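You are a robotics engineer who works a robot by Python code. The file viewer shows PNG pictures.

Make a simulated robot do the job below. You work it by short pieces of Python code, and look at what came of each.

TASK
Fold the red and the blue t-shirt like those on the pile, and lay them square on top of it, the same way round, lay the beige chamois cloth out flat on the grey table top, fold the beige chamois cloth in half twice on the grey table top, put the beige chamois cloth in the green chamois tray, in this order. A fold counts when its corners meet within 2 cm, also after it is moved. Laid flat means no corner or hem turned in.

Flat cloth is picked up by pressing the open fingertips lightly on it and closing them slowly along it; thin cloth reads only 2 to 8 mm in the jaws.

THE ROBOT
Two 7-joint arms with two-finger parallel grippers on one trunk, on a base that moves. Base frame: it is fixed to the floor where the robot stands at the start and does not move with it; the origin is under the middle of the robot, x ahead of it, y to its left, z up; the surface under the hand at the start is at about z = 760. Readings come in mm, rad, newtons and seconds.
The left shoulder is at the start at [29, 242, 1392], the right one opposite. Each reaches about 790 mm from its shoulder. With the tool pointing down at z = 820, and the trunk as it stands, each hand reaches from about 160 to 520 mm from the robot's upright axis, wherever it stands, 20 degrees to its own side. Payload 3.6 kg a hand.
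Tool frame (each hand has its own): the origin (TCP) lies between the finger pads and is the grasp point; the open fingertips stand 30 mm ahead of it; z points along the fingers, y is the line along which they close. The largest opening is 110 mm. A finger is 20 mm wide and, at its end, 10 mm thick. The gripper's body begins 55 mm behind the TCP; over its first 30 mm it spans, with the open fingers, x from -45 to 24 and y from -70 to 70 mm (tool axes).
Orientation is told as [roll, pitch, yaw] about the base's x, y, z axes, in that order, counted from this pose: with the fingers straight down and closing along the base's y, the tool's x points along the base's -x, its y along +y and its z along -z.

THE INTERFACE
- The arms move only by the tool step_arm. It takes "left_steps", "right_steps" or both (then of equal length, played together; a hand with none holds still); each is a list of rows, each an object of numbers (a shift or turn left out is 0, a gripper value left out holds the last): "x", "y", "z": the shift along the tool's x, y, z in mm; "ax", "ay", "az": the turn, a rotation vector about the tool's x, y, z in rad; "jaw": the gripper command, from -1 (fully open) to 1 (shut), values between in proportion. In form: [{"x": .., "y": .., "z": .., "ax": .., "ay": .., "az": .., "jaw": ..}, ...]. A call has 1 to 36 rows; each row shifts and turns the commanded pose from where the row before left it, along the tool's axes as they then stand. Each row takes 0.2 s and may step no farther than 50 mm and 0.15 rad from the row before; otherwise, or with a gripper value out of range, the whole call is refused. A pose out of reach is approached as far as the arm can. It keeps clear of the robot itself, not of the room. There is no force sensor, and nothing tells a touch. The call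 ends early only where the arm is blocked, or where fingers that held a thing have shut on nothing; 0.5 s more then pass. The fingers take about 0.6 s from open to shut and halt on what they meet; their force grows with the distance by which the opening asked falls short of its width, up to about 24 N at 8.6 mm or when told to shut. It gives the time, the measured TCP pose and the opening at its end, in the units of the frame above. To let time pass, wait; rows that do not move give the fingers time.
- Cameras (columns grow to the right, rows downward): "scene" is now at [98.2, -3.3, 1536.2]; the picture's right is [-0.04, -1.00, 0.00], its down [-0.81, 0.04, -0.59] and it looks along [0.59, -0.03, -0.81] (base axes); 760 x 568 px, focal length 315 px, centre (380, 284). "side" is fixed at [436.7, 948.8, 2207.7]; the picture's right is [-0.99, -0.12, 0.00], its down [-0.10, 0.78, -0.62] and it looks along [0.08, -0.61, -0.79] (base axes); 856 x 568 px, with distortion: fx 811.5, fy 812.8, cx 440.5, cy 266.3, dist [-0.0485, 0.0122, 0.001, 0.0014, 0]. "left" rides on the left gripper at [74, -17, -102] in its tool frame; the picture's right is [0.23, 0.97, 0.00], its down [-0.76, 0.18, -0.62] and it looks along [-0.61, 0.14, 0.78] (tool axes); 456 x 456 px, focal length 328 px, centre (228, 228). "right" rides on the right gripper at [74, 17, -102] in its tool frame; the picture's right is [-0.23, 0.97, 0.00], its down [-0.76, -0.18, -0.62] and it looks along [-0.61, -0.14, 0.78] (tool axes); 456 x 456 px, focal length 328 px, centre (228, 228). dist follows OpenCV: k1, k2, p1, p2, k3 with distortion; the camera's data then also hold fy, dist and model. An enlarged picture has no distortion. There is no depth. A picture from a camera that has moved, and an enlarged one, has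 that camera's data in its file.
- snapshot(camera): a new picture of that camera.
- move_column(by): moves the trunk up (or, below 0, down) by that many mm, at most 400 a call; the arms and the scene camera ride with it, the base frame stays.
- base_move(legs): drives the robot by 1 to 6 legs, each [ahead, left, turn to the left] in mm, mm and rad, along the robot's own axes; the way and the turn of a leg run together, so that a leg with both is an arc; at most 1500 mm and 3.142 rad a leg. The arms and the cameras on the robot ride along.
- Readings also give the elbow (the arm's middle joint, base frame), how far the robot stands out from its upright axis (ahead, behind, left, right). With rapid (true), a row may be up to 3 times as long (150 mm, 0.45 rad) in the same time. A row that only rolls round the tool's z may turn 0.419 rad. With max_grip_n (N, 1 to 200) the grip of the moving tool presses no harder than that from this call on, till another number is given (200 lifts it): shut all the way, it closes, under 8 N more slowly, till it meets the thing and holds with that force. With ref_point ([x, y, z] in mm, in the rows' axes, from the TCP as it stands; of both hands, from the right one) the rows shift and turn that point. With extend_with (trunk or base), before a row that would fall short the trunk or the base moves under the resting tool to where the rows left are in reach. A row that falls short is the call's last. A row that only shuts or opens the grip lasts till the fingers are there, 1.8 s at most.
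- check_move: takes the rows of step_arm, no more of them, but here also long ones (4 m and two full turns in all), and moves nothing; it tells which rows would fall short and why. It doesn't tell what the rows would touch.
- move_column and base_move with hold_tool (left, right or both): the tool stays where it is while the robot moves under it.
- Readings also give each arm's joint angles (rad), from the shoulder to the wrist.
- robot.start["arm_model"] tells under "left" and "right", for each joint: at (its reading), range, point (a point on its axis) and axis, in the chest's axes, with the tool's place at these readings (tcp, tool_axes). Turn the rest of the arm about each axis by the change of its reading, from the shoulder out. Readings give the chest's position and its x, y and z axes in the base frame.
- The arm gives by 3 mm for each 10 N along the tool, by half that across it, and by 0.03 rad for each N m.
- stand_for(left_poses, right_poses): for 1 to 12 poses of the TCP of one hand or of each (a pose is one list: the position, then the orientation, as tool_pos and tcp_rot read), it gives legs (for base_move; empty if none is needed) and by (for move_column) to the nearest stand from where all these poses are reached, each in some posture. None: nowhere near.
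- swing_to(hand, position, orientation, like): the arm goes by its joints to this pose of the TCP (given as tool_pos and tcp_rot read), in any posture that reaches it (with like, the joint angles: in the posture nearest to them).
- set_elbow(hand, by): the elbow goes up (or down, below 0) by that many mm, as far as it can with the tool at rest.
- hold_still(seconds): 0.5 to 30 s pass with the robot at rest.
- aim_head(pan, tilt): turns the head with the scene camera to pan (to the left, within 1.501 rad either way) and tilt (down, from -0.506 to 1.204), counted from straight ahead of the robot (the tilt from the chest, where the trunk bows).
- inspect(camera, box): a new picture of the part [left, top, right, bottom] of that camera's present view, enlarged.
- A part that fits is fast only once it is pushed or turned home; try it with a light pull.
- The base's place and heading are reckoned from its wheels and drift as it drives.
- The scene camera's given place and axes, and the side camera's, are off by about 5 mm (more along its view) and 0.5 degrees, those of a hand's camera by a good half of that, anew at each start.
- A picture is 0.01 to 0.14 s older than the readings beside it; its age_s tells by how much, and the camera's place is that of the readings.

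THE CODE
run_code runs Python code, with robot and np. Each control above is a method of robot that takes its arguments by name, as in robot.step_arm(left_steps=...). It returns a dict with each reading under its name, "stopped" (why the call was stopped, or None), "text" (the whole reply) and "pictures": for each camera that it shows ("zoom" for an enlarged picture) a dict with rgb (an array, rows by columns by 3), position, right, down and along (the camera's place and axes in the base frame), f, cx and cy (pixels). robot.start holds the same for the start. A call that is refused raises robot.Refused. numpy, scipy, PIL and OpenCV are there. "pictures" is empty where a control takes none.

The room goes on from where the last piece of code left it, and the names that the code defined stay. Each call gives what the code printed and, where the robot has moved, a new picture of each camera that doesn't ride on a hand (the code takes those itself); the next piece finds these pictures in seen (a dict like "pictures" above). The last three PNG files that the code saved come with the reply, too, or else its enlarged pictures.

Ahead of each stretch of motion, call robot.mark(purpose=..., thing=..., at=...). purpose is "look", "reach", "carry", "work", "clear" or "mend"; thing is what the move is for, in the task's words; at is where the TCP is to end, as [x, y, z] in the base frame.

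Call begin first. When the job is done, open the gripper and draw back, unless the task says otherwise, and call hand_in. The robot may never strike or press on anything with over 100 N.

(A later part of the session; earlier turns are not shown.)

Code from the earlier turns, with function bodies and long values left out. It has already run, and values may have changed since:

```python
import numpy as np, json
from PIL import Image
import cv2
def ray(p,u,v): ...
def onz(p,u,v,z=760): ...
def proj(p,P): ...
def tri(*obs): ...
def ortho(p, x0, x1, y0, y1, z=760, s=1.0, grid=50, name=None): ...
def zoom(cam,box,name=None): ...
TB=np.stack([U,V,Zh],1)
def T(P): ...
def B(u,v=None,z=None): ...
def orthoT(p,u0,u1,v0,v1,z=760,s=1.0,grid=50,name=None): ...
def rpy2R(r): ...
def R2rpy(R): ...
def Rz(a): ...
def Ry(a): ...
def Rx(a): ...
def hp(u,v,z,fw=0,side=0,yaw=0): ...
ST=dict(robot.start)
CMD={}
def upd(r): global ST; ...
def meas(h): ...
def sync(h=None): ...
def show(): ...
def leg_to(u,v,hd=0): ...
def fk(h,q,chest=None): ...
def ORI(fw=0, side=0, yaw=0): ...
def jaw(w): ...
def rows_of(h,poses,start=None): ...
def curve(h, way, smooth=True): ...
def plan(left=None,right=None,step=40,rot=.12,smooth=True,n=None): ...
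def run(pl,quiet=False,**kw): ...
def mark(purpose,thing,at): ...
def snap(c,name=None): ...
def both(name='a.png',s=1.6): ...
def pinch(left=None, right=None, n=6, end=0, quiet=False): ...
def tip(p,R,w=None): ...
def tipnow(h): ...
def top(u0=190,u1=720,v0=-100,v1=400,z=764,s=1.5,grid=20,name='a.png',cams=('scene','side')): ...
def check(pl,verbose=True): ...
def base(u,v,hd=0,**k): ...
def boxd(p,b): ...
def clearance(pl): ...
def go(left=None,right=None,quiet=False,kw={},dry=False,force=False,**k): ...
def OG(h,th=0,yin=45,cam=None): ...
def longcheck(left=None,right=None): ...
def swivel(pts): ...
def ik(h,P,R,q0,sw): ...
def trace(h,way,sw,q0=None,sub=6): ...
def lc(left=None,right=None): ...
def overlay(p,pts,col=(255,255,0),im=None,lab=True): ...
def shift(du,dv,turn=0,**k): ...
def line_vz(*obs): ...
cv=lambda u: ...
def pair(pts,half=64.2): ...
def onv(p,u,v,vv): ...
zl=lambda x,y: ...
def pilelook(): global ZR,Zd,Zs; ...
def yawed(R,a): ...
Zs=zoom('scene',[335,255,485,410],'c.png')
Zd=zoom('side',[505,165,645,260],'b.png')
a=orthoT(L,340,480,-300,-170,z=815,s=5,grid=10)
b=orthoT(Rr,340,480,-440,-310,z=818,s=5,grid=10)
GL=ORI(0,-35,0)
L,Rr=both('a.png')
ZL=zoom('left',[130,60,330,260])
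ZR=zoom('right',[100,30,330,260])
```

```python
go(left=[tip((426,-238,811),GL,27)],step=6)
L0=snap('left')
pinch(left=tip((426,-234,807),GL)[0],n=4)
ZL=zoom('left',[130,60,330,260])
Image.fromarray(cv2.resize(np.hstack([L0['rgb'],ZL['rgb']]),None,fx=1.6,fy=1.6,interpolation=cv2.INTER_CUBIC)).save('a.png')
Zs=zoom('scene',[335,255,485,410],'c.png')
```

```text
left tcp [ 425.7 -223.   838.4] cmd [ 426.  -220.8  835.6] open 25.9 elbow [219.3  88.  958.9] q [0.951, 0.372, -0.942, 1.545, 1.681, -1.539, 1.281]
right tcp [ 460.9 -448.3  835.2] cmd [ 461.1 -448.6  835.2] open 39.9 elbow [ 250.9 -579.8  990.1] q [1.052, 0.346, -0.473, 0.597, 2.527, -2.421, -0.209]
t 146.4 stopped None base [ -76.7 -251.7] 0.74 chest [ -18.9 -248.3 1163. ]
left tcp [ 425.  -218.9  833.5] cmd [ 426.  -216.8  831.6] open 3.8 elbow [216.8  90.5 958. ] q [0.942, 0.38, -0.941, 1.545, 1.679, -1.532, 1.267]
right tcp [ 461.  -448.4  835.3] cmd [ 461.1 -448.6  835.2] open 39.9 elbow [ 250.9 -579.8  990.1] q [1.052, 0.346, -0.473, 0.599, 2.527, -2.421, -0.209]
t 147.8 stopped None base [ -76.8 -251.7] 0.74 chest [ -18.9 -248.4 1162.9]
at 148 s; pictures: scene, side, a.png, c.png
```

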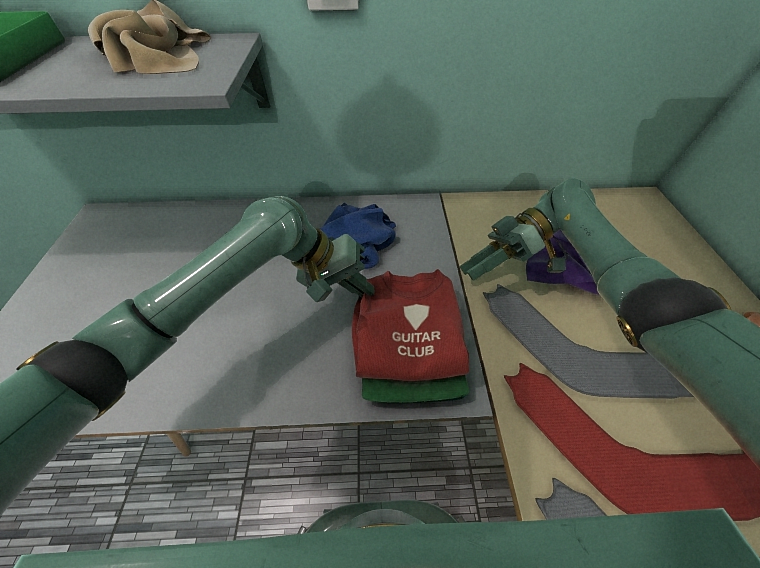

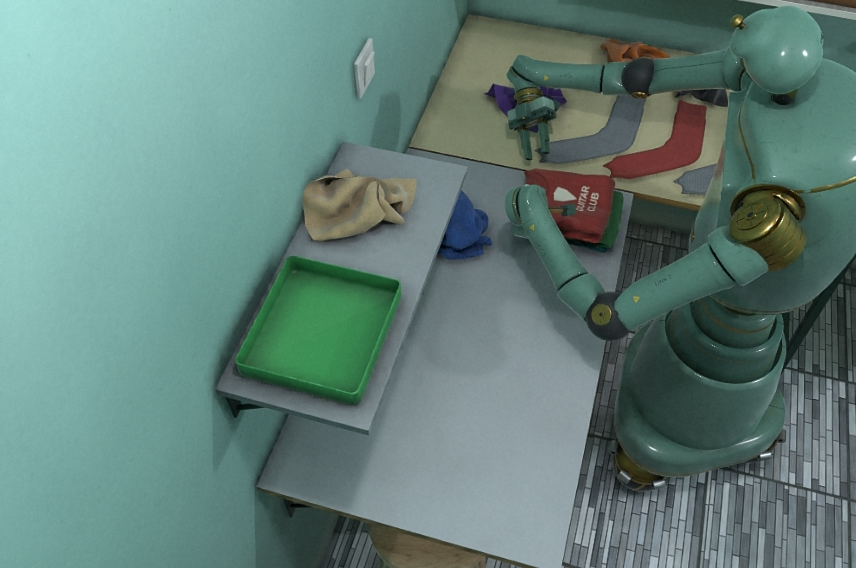

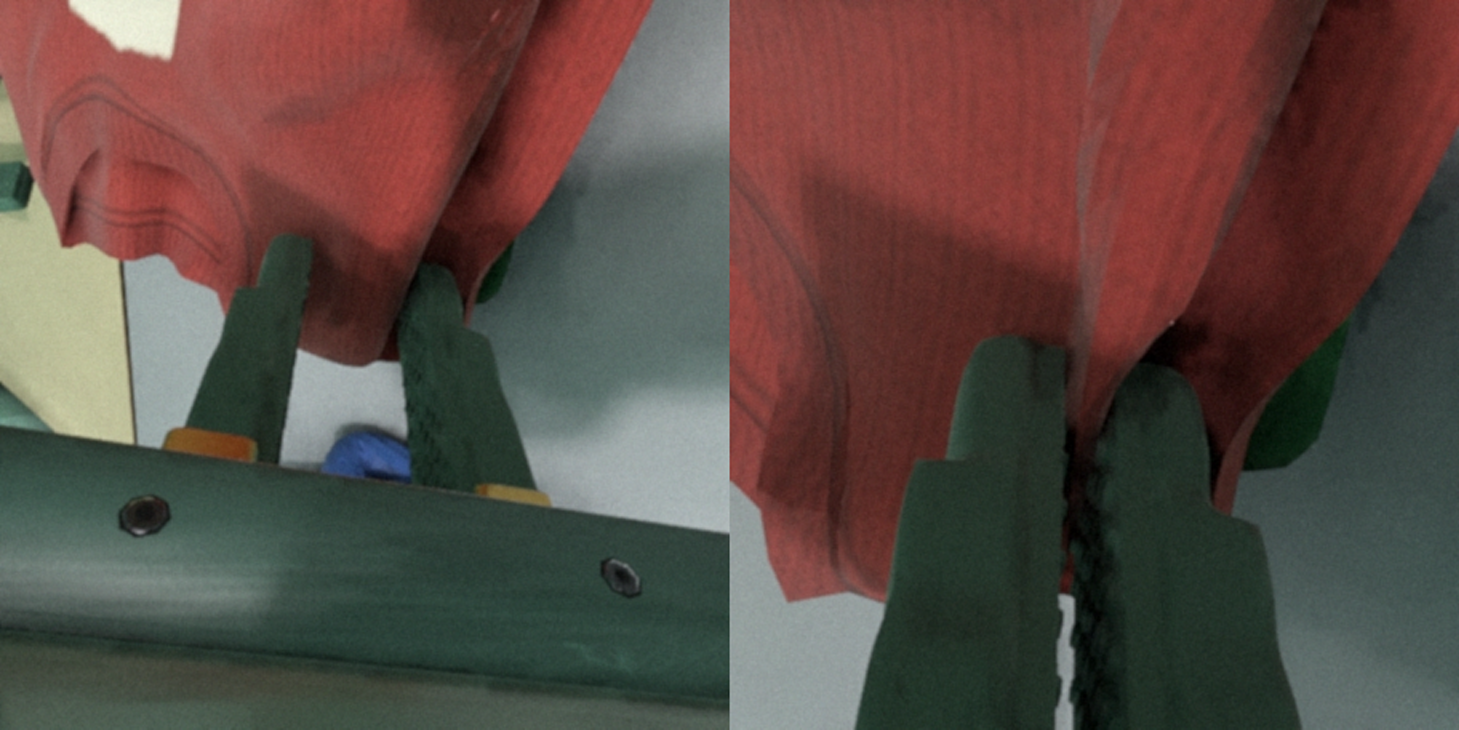

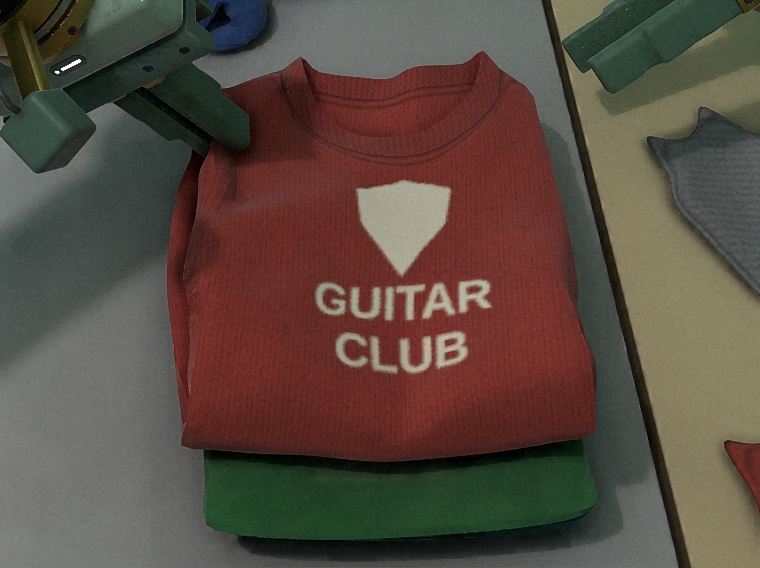

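```python
go(left=[tip((426,-233,815),GL),tip((426,-226,818),GL)],step=5,quiet=True)
def release(left=None,right=None,n=3):
    pl={h:[(CMD[h][0],CMD[h][1],w)]*n for h,w in(('left',left),('right',right)) if w is not None}
    return run(pl,True)
release(left=18,n=1)
go(left=[tip((426,-206,822),GL,20),tip((432,-190,832),ORI(-8,-42,-25),26),tip((446,-180,822),OG('left',130,55),40)],step=[9,12,15],rot=.14)
ZL=zoom('left',[130,30,360,260]);ZR=zoom('right',[100,30,330,260])
Image.fromarray(cv2.resize(np.hstack([ZL['rgb'],ZR['rgb']]),None,fx=1.6,fy=1.6,interpolation=cv2.INTER_CUBIC)).save('a.png')
Zs=zoom('scene',[335,255,485,410],'c.png');Zd=zoom('side',[505,165,645,260],'b.png')
```

```text
left tcp [ 455.9 -156.3  835.4] cmd [ 457.1 -155.4  835.2] open 39.9 elbow [245.6  47.5 976.1] q [1.031, 0.218, -0.641, 0.74, 2.416, -2.093, -0.255]
right tcp [ 461.  -448.1  835.2] cmd [ 461.1 -448.6  835.2] open 39.9 elbow [ 250.9 -579.8  990.1] q [1.051, 0.347, -0.473, 0.6, 2.527, -2.421, -0.208]
t 152.5 stopped None base [ -76.8 -251.7] 0.74 chest [ -18.5 -248.  1162.6]
at 152 s; pictures: scene, side, a.png, c.png, b.png
```

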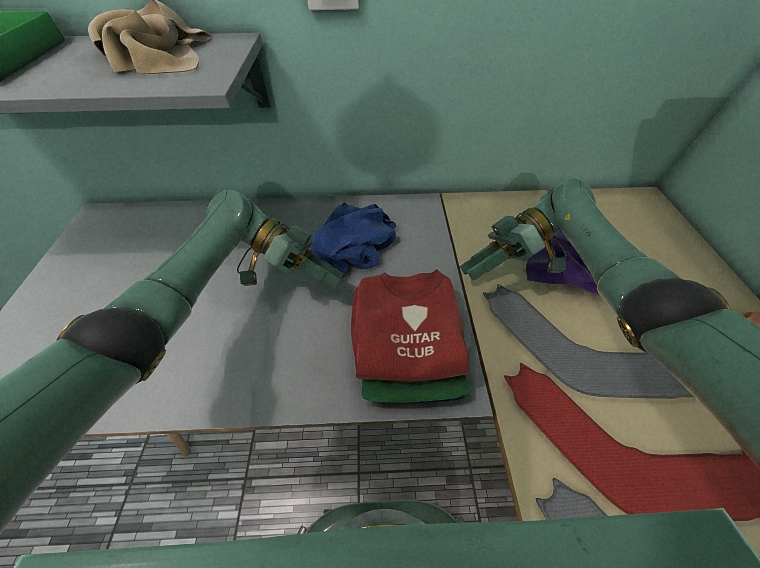

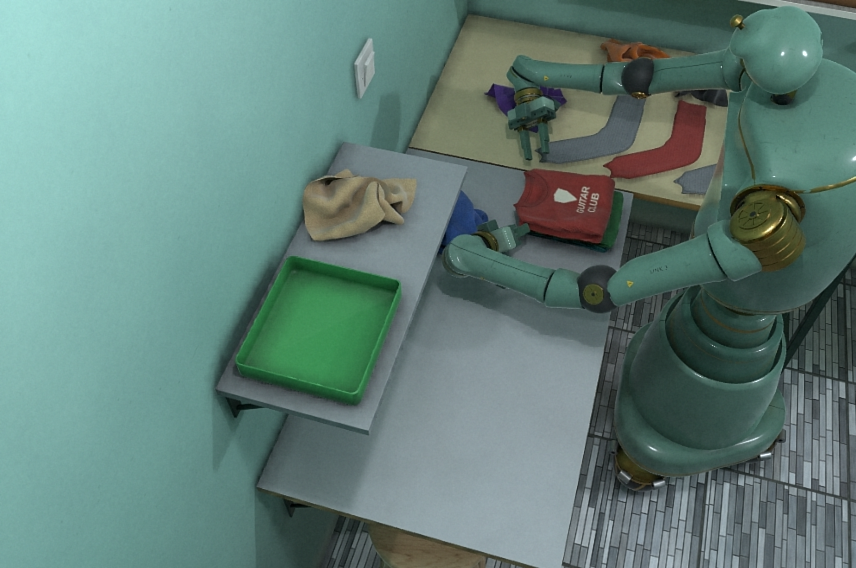

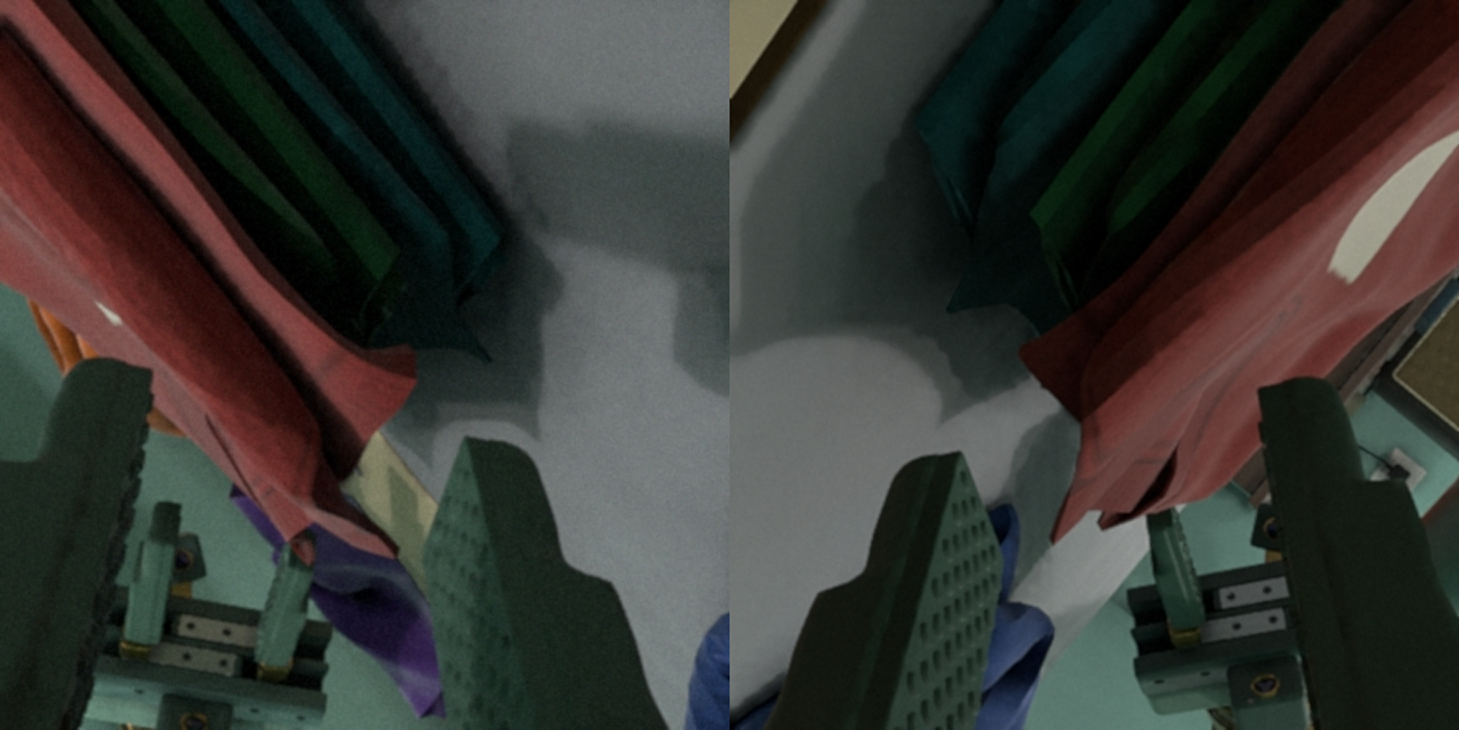

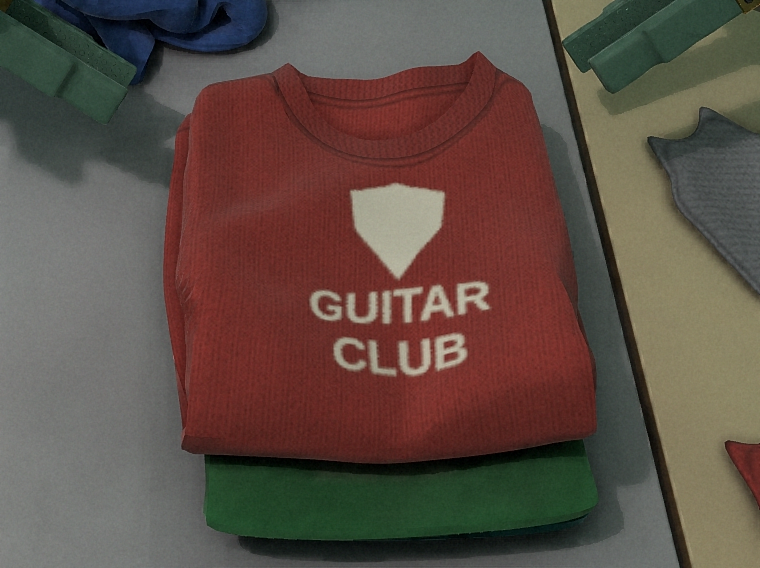

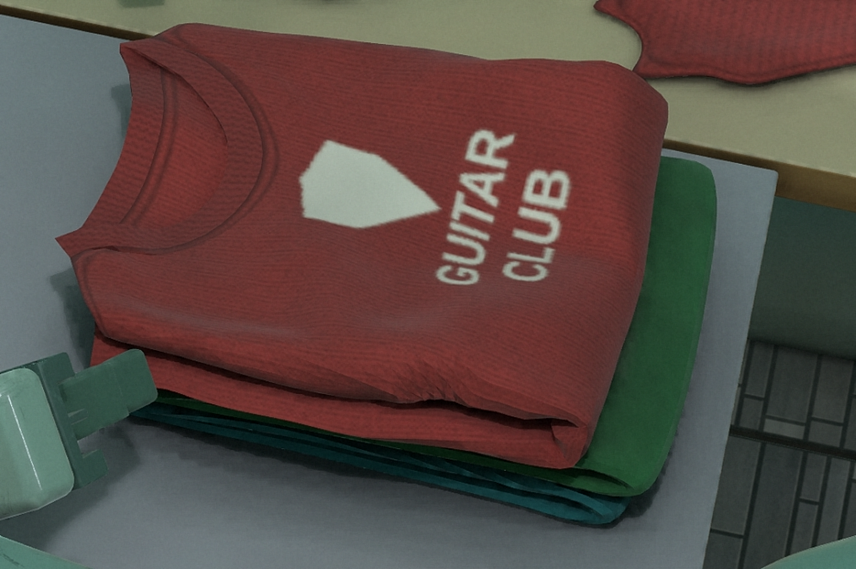

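```python
print('L hem',onv(ZL,415/1.6,365/1.6,-208),'sh',onv(ZL,325/1.6,468/1.6,-222),'green hem',onv(ZL,398/1.6,255/1.6,-222),'green sh',onv(ZL,335/1.6,265/1.6,-222),'teal',onv(ZL,502/1.6,237/1.6,-222),'col',onv(ZL,398/1.6,557/1.6,-268))
print('R hem',onv(ZR,1020/1.6-456,352/1.6,-395),'sh',onv(ZR,1082/1.6-456,415/1.6,-398),'green hem',onv(ZR,1031/1.6-456,212/1.6,-400),'green sh',onv(ZR,1108/1.6-456,222/1.6,-400),'teal',onv(ZR,915/1.6-456,125/1.6,-402),'col',onv(ZR,1053/1.6-456,542/1.6,-370))
for n,o in dict(shL=[(ZL,325/1.6,468/1.6),(Zs,203,88),(Zd,101,333)],colL=[(ZL,398/1.6,557/1.6),(Zs,288,63),(Zd,55,238)],colR=[(ZR,1053/1.6-456,542/1.6),(Zs,478,51),(Zd,121,44)],shR=[(ZR,1082/1.6-456,415/1.6),(Zs,528,88),(Zd,181,25)]).items():
    X,e=tri(*o);print(n,T(X),e)
def finger_overlay(p,h,tp,R,w,im=None,col=(255,255,0)):
    im=p['rgb'].copy() if im is None else im
    for s in(1,-1):
        c=[B(tp)+R@np.array([x,s*y,z]) for z in(0,-25) for x,y in((-10,w/2),(10,w/2),(10,w/2+10),(-10,w/2+10))]
        q=proj(p,c).astype(np.int32)
        for a,b in[(0,1),(1,2),(2,3),(3,0),(0,4),(1,5),(2,6),(3,7)]: cv2.line(im,tuple(q[a]),tuple(q[b]),col,1)
    return im
a=finger_overlay(ZL,'left',tipnow('left'),CMD['left'][1],40);b=finger_overlay(ZR,'right',tipnow('right'),CMD['right'][1],40)
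Image.fromarray(cv2.resize(np.hstack([a,b]),None,fx=1.6,fy=1.6,interpolation=cv2.INTER_CUBIC)).save('a.png')
```

```text
L hem [ 442.9 -208.   792.9] sh [ 447.2 -222.   813.9] green hem [ 425.5 -222.   778.9] green sh [ 419.8 -222.   789.3] teal [ 434.8 -222.   761.2] col [ 475.  -268.   806.1]
R hem [ 448.5 -395.   789.9] sh [ 450.1 -398.   806. ] green hem [ 429.4 -400.   778.6] green sh [ 422.8 -400.   790. ] teal [ 430.4 -402.   754.8] col [ 473.6 -370.   810.8]
shL [ 448.5 -227.6  817. ] [4.1, 4.7, 3.0]
colL [ 475.7 -275.4  808.3] [3.4, 2.9, 4.6]
colR [ 472.8 -379.2  816. ] [3.6, 4.2, 4.5]
shR [ 451.4 -403.3  810.2] [3.3, 3.7, 3.4]
at 152 s; pictures: a.png
```

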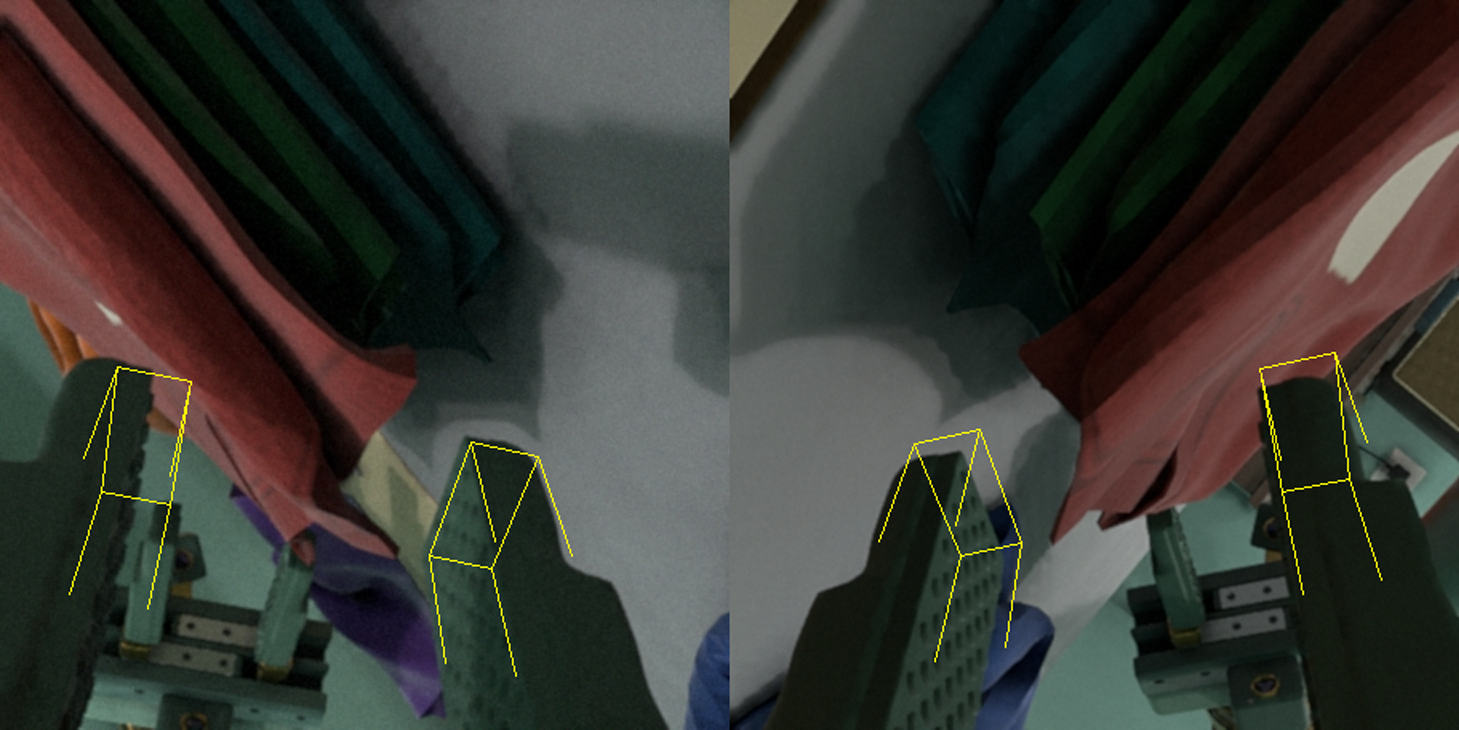

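```python
def SG(h,th=180,be=25,ga=10):
    s=1 if h=='left' else -1;b,g=np.radians([be,ga])
    z=np.array([-np.sin(g)*np.cos(b),-s*np.cos(g)*np.cos(b),-np.sin(b)]);x=np.array([-np.cos(g),s*np.sin(g),0])
    return TB@Ry(th-180)@np.stack([x,np.cross(z,x),z],1)
Lw=[tip((452,-204,809),SG('left'),56)];Rw=[tip((454,-404,806),SG('right'),56)]
Lg=[tip((444,-250,807),SG('left')),tip((440,-240,803),SG('left'))];Rg=[tip((446,-360,804),SG('right')),tip((442,-372,802),SG('right'))]
pts=[(425,840,165),(380,900,145),(320,950,125),(262,1000,110),(232,1002,110),(245,965,112),(300,925,130),(370,865,155),(412,816,175)]
Lf=[tip((u,-242,z),SG('left',t)) for u,z,t in pts];Rf=[tip((u,-374,z),SG('right',t)) for u,z,t in pts]
print(lc(Lw+Lg+Lf,Rw+Rg+Rf))
pl=go(Lw,Rw,step=10,rot=.13,dry=True)
trace('right',Rw+Rg+Rf,-50,sub=3);
```

```text
left hand would fall short: row 7, 8, 9 (row 7: joint 4 at its end; short by 28.0 mm and 0.087 rad; another posture of the arm reaches the last pose)
right hand would fall short: row 7, 8, 9 (row 7: joint 4 at its end; short by 21.0 mm and 0.07 rad; another posture of the arm reaches the last pose)
clearance {'left': {'shelf': 114, 'table': 11, 'wall': 206}, 'right': {'shelf': 417, 'table': 8, 'wall': 202}}
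check(7 rows): every row is in reach
0 [ 0.88  0.5  -0.63  0.94  2.48 -1.86  0.45] 0 [ 206.8 -621.9  961.1]
1 [ 0.85  0.48 -0.68  1.05  2.42 -1.72  0.46] 0 [ 202.3 -613.9  951.6]
2 [ 0.83  0.49 -0.66  1.06  2.42 -1.75  0.46] 0 [ 197.2 -619.4  950.1]
3 [ 0.69  0.61 -0.55  1.43  2.29 -1.57  0.38] 0 [ 157.5 -654.6  942.2]
4 [ 0.45  0.73 -0.35  1.9   2.11 -1.38  0.28] 0 [  97.9 -689.5  937.5]
5 [ 0.14  0.77 -0.09  2.29  1.95 -1.22  0.11] 0 [  27.4 -705.8  933.9]
6 [-0.14  0.75  0.18  2.59  1.9  -1.15 -0.02] 0 [ -34.7 -706.   936.2]
7 [-0.27  0.69  0.28  2.68  1.92 -1.19 -0.03] 0 [ -68.8 -696.4  935.5]
8 [-0.27  0.68  0.18  2.57  1.89 -1.17 -0.14] 0 [ -71.5 -689.6  930.3]
9 [ 0.05  0.75 -0.07  2.3   1.95 -1.26  0.13] 0 [   6.4 -700.6  927.9]
10 [ 0.44  0.7  -0.38  1.81  2.16 -1.45  0.35] 0 [  97.  -681.5  930.1]
11 [ 0.69  0.58 -0.57  1.34  2.35 -1.66  0.48] 0 [ 160.1 -645.5  937.3]
at 152 s; pictures: scene, side
```

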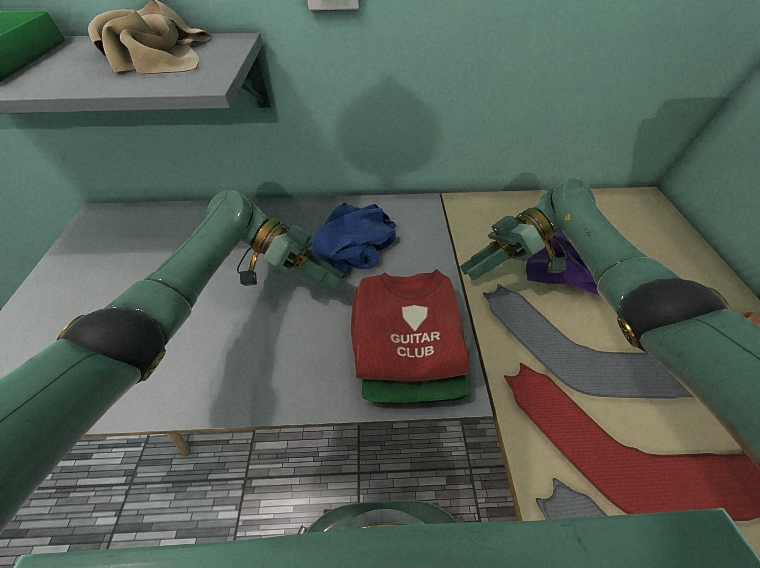

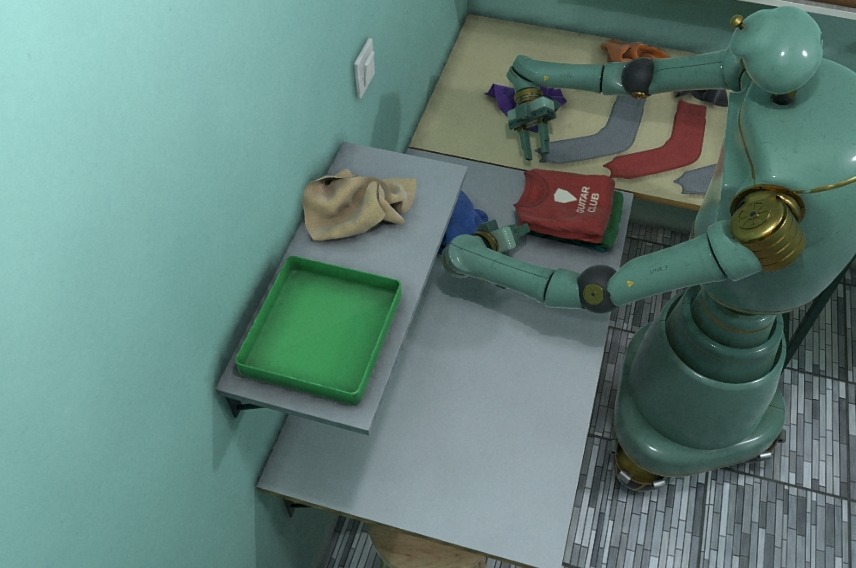

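```python
pts=[(425,840,172),(380,900,165),(325,950,160),(280,1000,158),(250,1002,158),(258,965,158),(305,925,160),(370,865,168),(412,816,178)]
Lf=[tip((u,-242,z),SG('left',t,25,16)) for u,z,t in pts];Rf=[tip((u,-374,z),SG('right',t,25,16)) for u,z,t in pts]
Lw=[tip((454,-204,809),SG('left',180,25,16),56)];Rw=[tip((456,-404,806),SG('right',180,25,16),56)]
Lg=[tip((442,-250,807),SG('left',180,25,16))];Rg=[tip((444,-360,804),SG('right',180,25,16))]
t=lc(Lw+Lg+Lf,Rw+Rg+Rf);print(t)
if t.startswith('every'):
    mark('mend','red t-shirt',(450,-224,818))
    go(Lw,Rw,step=10,rot=.13)
    ZL=zoom('left',[130,30,360,260]);ZR=zoom('right',[100,30,330,260])
    a=finger_overlay(ZL,'left',(442,-250,807),SG('left',180,25,16),60);b=finger_overlay(ZR,'right',(444,-360,804),SG('right',180,25,16),60)
    Image.fromarray(cv2.resize(np.hstack([a,b]),None,fx=1.6,fy=1.6,interpolation=cv2.INTER_CUBIC)).save('a.png')
    Zs=zoom('scene',[305,235,505,385],'c.png')
```

```text
every row is in reach
left tcp [ 461. -179.  822.] cmd [ 461.5 -177.9  821.7] open 56.0 elbow [232.8  57.6 963.1] q [0.976, 0.26, -0.738, 0.852, 2.37, -1.782, 0.452]
right tcp [ 463.3 -430.2  818.4] cmd [ 463.5 -430.1  818.7] open 57.0 elbow [ 229.1 -596.4  969.9] q [0.958, 0.408, -0.576, 0.756, 2.491, -2.079, 0.466]
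t 154.6 stopped None base [ -76.8 -251.7] 0.74 chest [ -18.4 -248.2 1162.6]
at 155 s; pictures: scene, side, a.png, c.png
```

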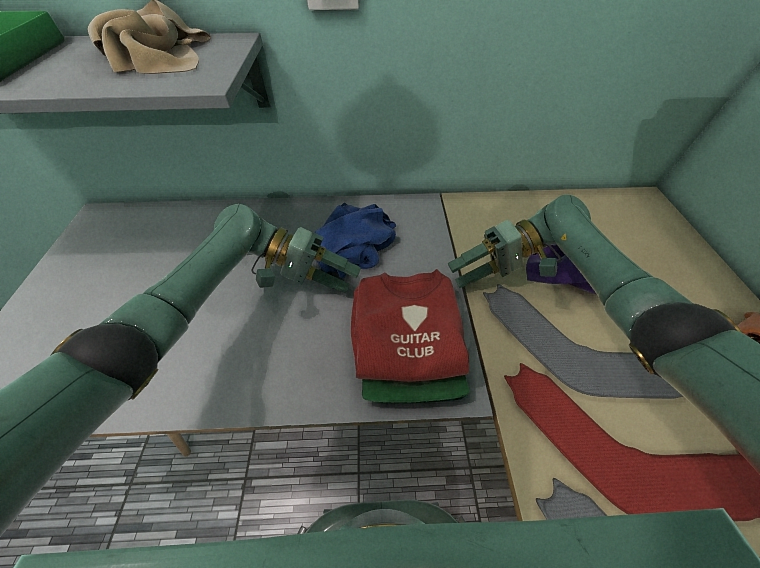

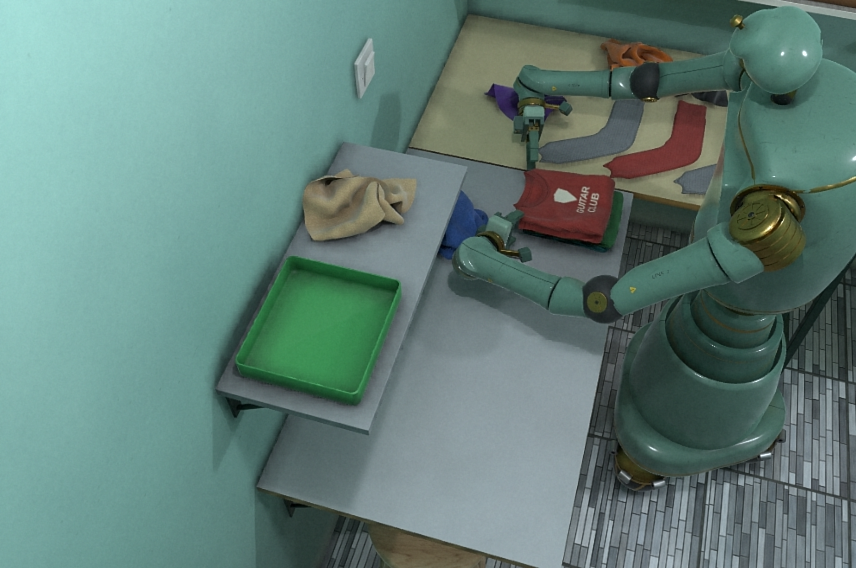

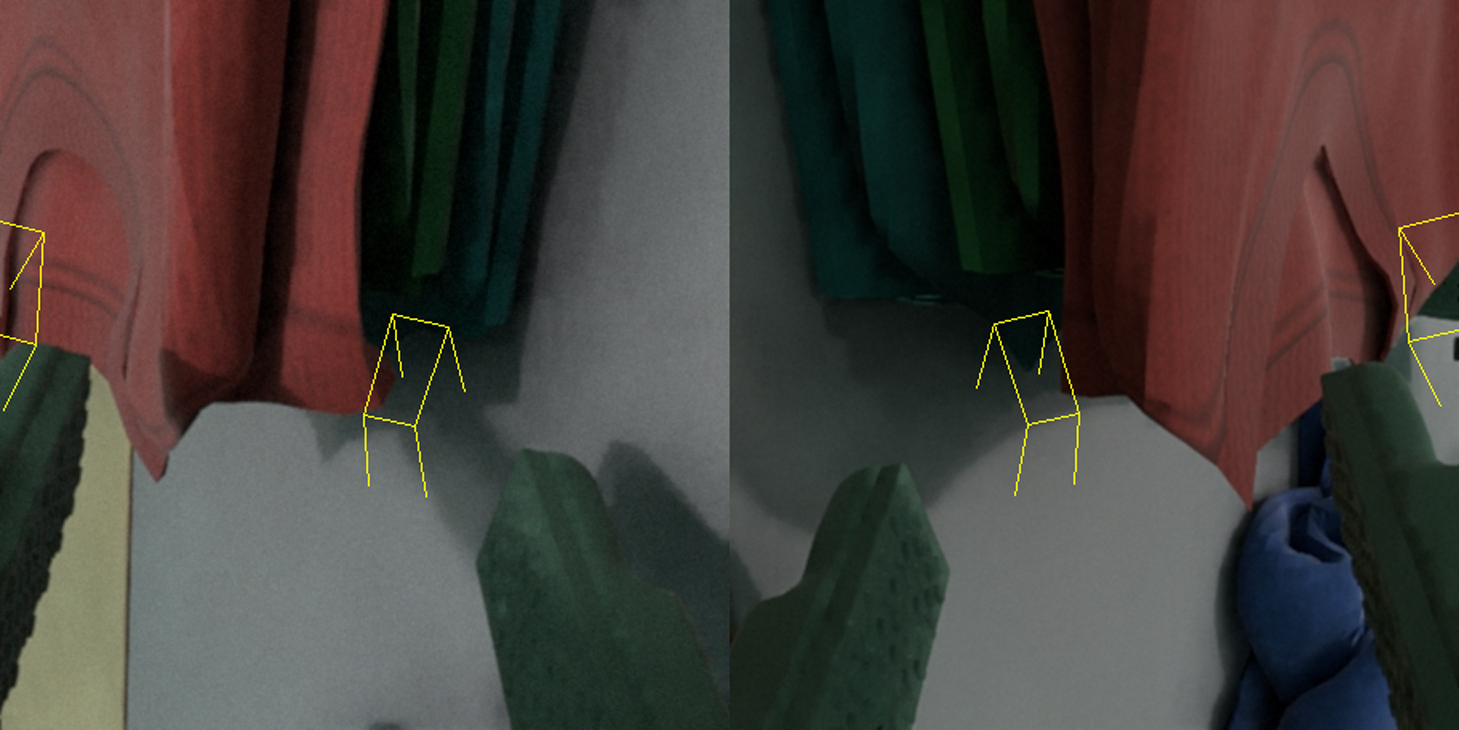

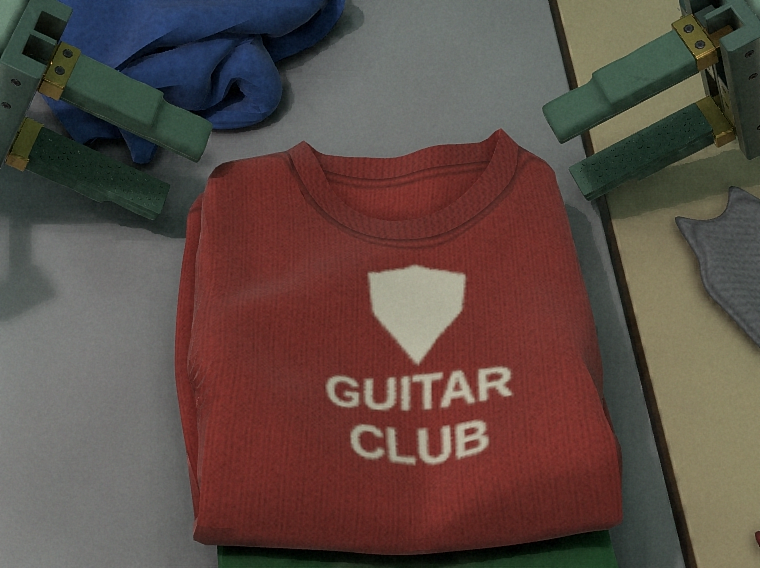

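```python
GL=SG('left',180,25,16);GR=SG('right',180,25,16)
go(left=[tip((440,-249,806),GL)],right=[tip((442,-360,803),GR)],step=10)
L0,R0_=snap('left'),snap('right')
pl={}
for h,G_,a,b,c_ in(('left',GL,(440,-249,806),(439,-245,812),(436,-240,808)),('right',GR,(442,-360,803),(441,-366,810),(438,-372,806))):
    pl[h]=[(B(tip(p,G_)[0]),G_,w) for p,w in[((np.array(a)+b)/2,48),(b,38),((np.array(b)*2+c_)/3,26),((np.array(b)+np.array(c_)*2)/3,13),(c_,0),(c_,0),(c_,0)]]
run(pl)
Image.fromarray(cv2.resize(np.hstack([L0['rgb'],R0_['rgb']]),None,fx=1.6,fy=1.6,interpolation=cv2.INTER_CUBIC)).save('a.png')
ZL=zoom('left',[130,30,360,260]);ZR=zoom('right',[100,30,330,260])
Image.fromarray(cv2.resize(np.hstack([ZL['rgb'],ZR['rgb']]),None,fx=1.6,fy=1.6,interpolation=cv2.INTER_CUBIC)).save('b.png')
Zs=zoom('scene',[305,235,505,385],'c.png')
```

```text
left tcp [ 447.  -224.3  819.4] cmd [ 447.5 -222.9  818.7] open 56.0 elbow [227.1  42.6 951. ] q [0.937, 0.211, -0.761, 0.935, 2.283, -1.674, 0.476]
right tcp [ 449.9 -386.3  816.2] cmd [ 449.5 -386.1  815.7] open 56.7 elbow [ 214.3 -590.5  951. ] q [0.878, 0.389, -0.583, 0.935, 2.407, -1.944, 0.503]
t 156.0 stopped None base [ -76.7 -251.7] 0.74 chest [ -18.5 -248.2 1162.7]
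left tcp [ 442.4 -215.7  820.3] cmd [ 443.5 -213.9  820.7] open 6.3 elbow [221.8  52.  948.1] q [0.92, 0.243, -0.757, 0.983, 2.292, -1.676, 0.494]
right tcp [ 445.6 -397.4  818.7] cmd [ 445.5 -398.1  818.7] open 7.0 elbow [ 209.6 -599.2  951.1] q [0.866, 0.419, -0.579, 0.965, 2.431, -1.958, 0.517]
t 157.5 stopped None base [ -76.7 -251.7] 0.74 chest [ -18.3 -248.2 1162.6]
at 158 s; pictures: scene, side, a.png, b.png, c.png
```

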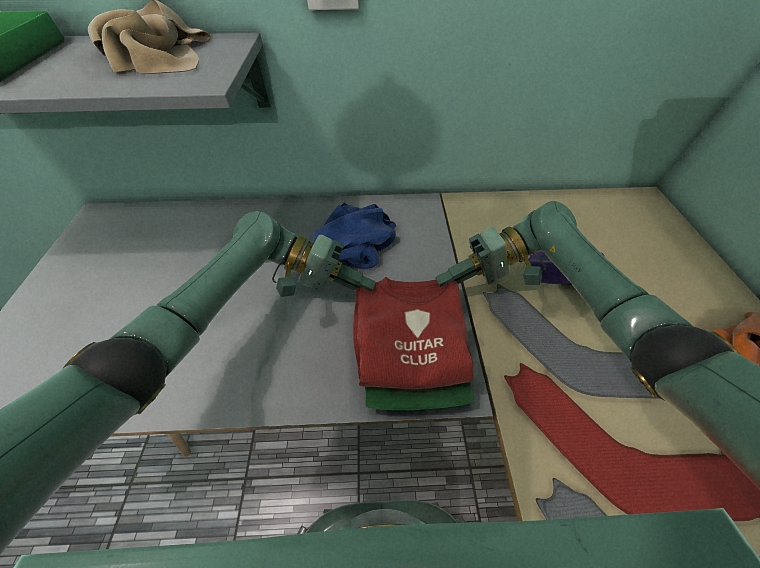

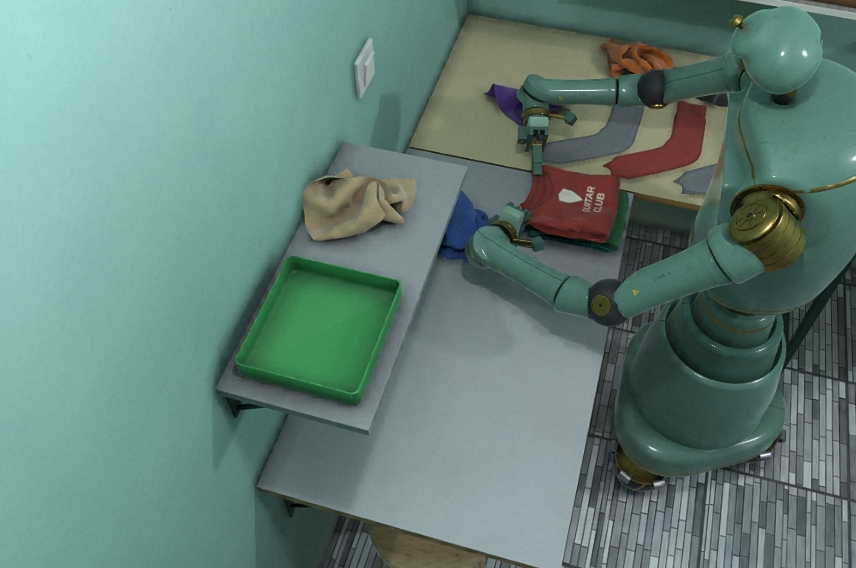

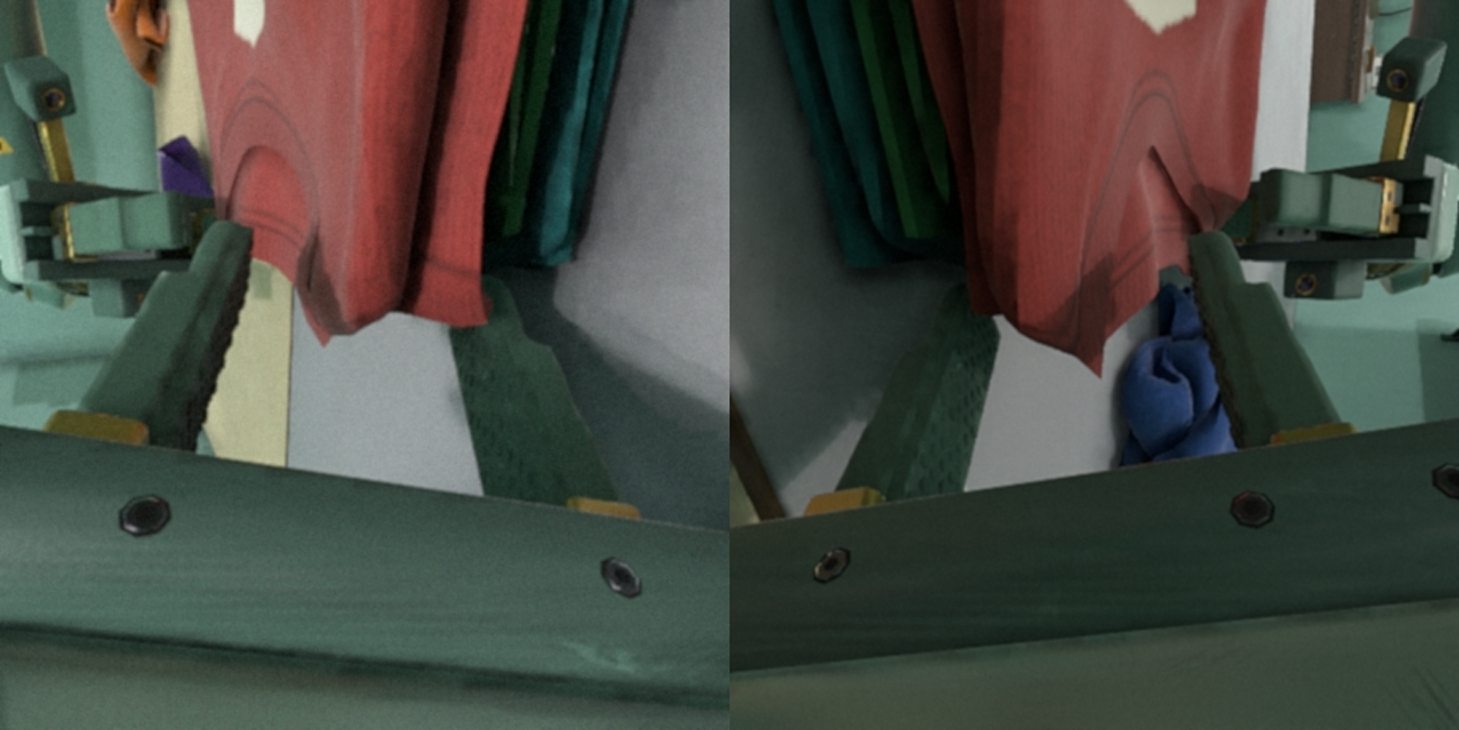

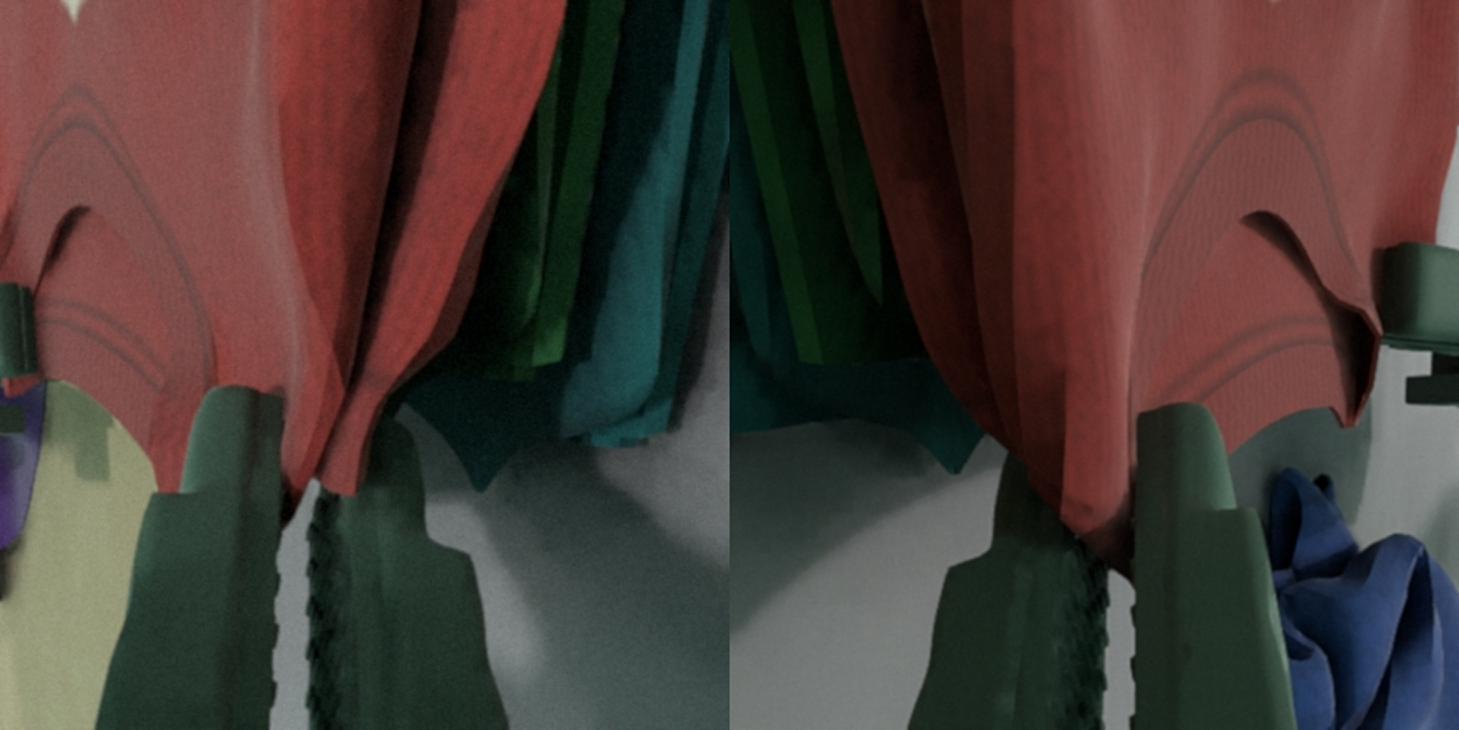

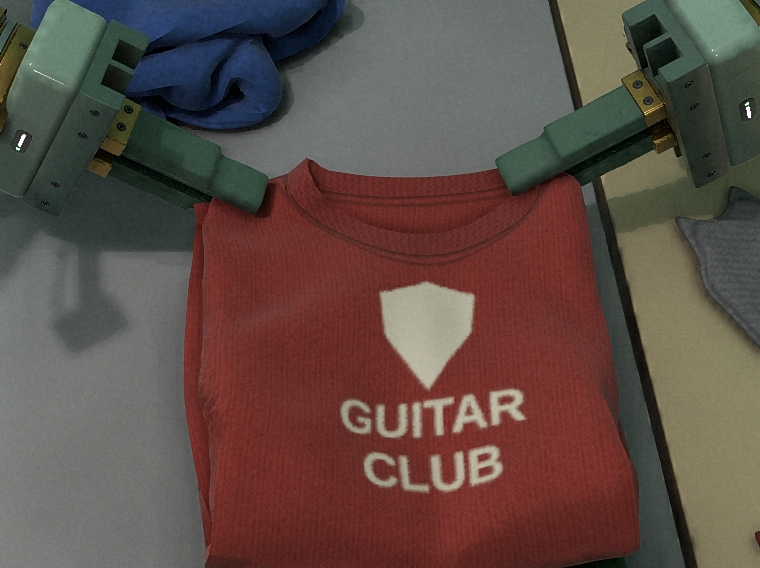

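```python
print('L green hem',onv(ZL,562/1.6,365/1.6,-226),'teal',onv(ZL,670/1.6,432/1.6,-226))
print('R green hem',onv(ZR,800/1.6-456,362/1.6,-404))
def pairS(pts,half=66,ga=16):
    return [tip((u-1,v+half,z+1),SG('left',t,25,ga)) for u,v,z,t in pts],[tip((u+1,v-half,z-1),SG('right',t,25,ga)) for u,v,z,t in pts]
mark('mend','red t-shirt',(260,-216,1012))
Lw,Rw=pairS([(432,-306,825,176),(415,-307,856,170)])
go(Lw,Rw,step=12)
if ST['left_opening']>5 and ST['right_opening']>5:
    Lw,Rw=pairS([(378,-309,902,165),(325,-311,952,160),(282,-313,1000,158),(262,-314,1016,158)])
    go(Lw,Rw,step=24)
Zs=zoom('scene',[305,255,525,425],'c.png');Zd=zoom('side',[505,150,665,265],'b.png');L,Rr=both()
```

```text
L green hem [ 416.7 -226.   778.8] teal [ 426.5 -226.   754.8]
R green hem [ 416.6 -404.   779.8]
left tcp [ 418.6 -216.7  870.7] cmd [ 419.2 -214.9  870.8] open 6.3 elbow [199.6  92.1 941.1] q [0.846, 0.374, -0.74, 1.396, 2.166, -1.543, 0.576]
right tcp [ 421.  -398.6  869.1] cmd [ 421.2 -399.1  868.8] open 7.0 elbow [ 172.6 -636.3  941.1] q [0.73, 0.541, -0.482, 1.393, 2.349, -1.84, 0.572]
t 159.1 stopped None base [ -76.7 -251.7] 0.74 chest [ -18.3 -248.2 1163.1]
left tcp [ 261.6 -223.1 1030.8] cmd [ 263.2 -221.9 1031.6] open 6.3 elbow [177.7 168.8 971.9] q [0.855, 0.648, -0.716, 2.356, 1.927, -1.365, 1.189]
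right tcp [ 264.5 -405.2 1028.8] cmd [ 265.2 -406.1 1029.6] open 7.0 elbow [  83.9 -737.9  985.9] q [0.44, 0.937, -0.15, 2.339, 2.4, -1.557, 0.878]
t 161.6 stopped None base [ -76.8 -251.7] 0.74 chest [ -18.8 -248.1 1163. ]
at 163 s; pictures: scene, side, c.png, b.png, a.png
```

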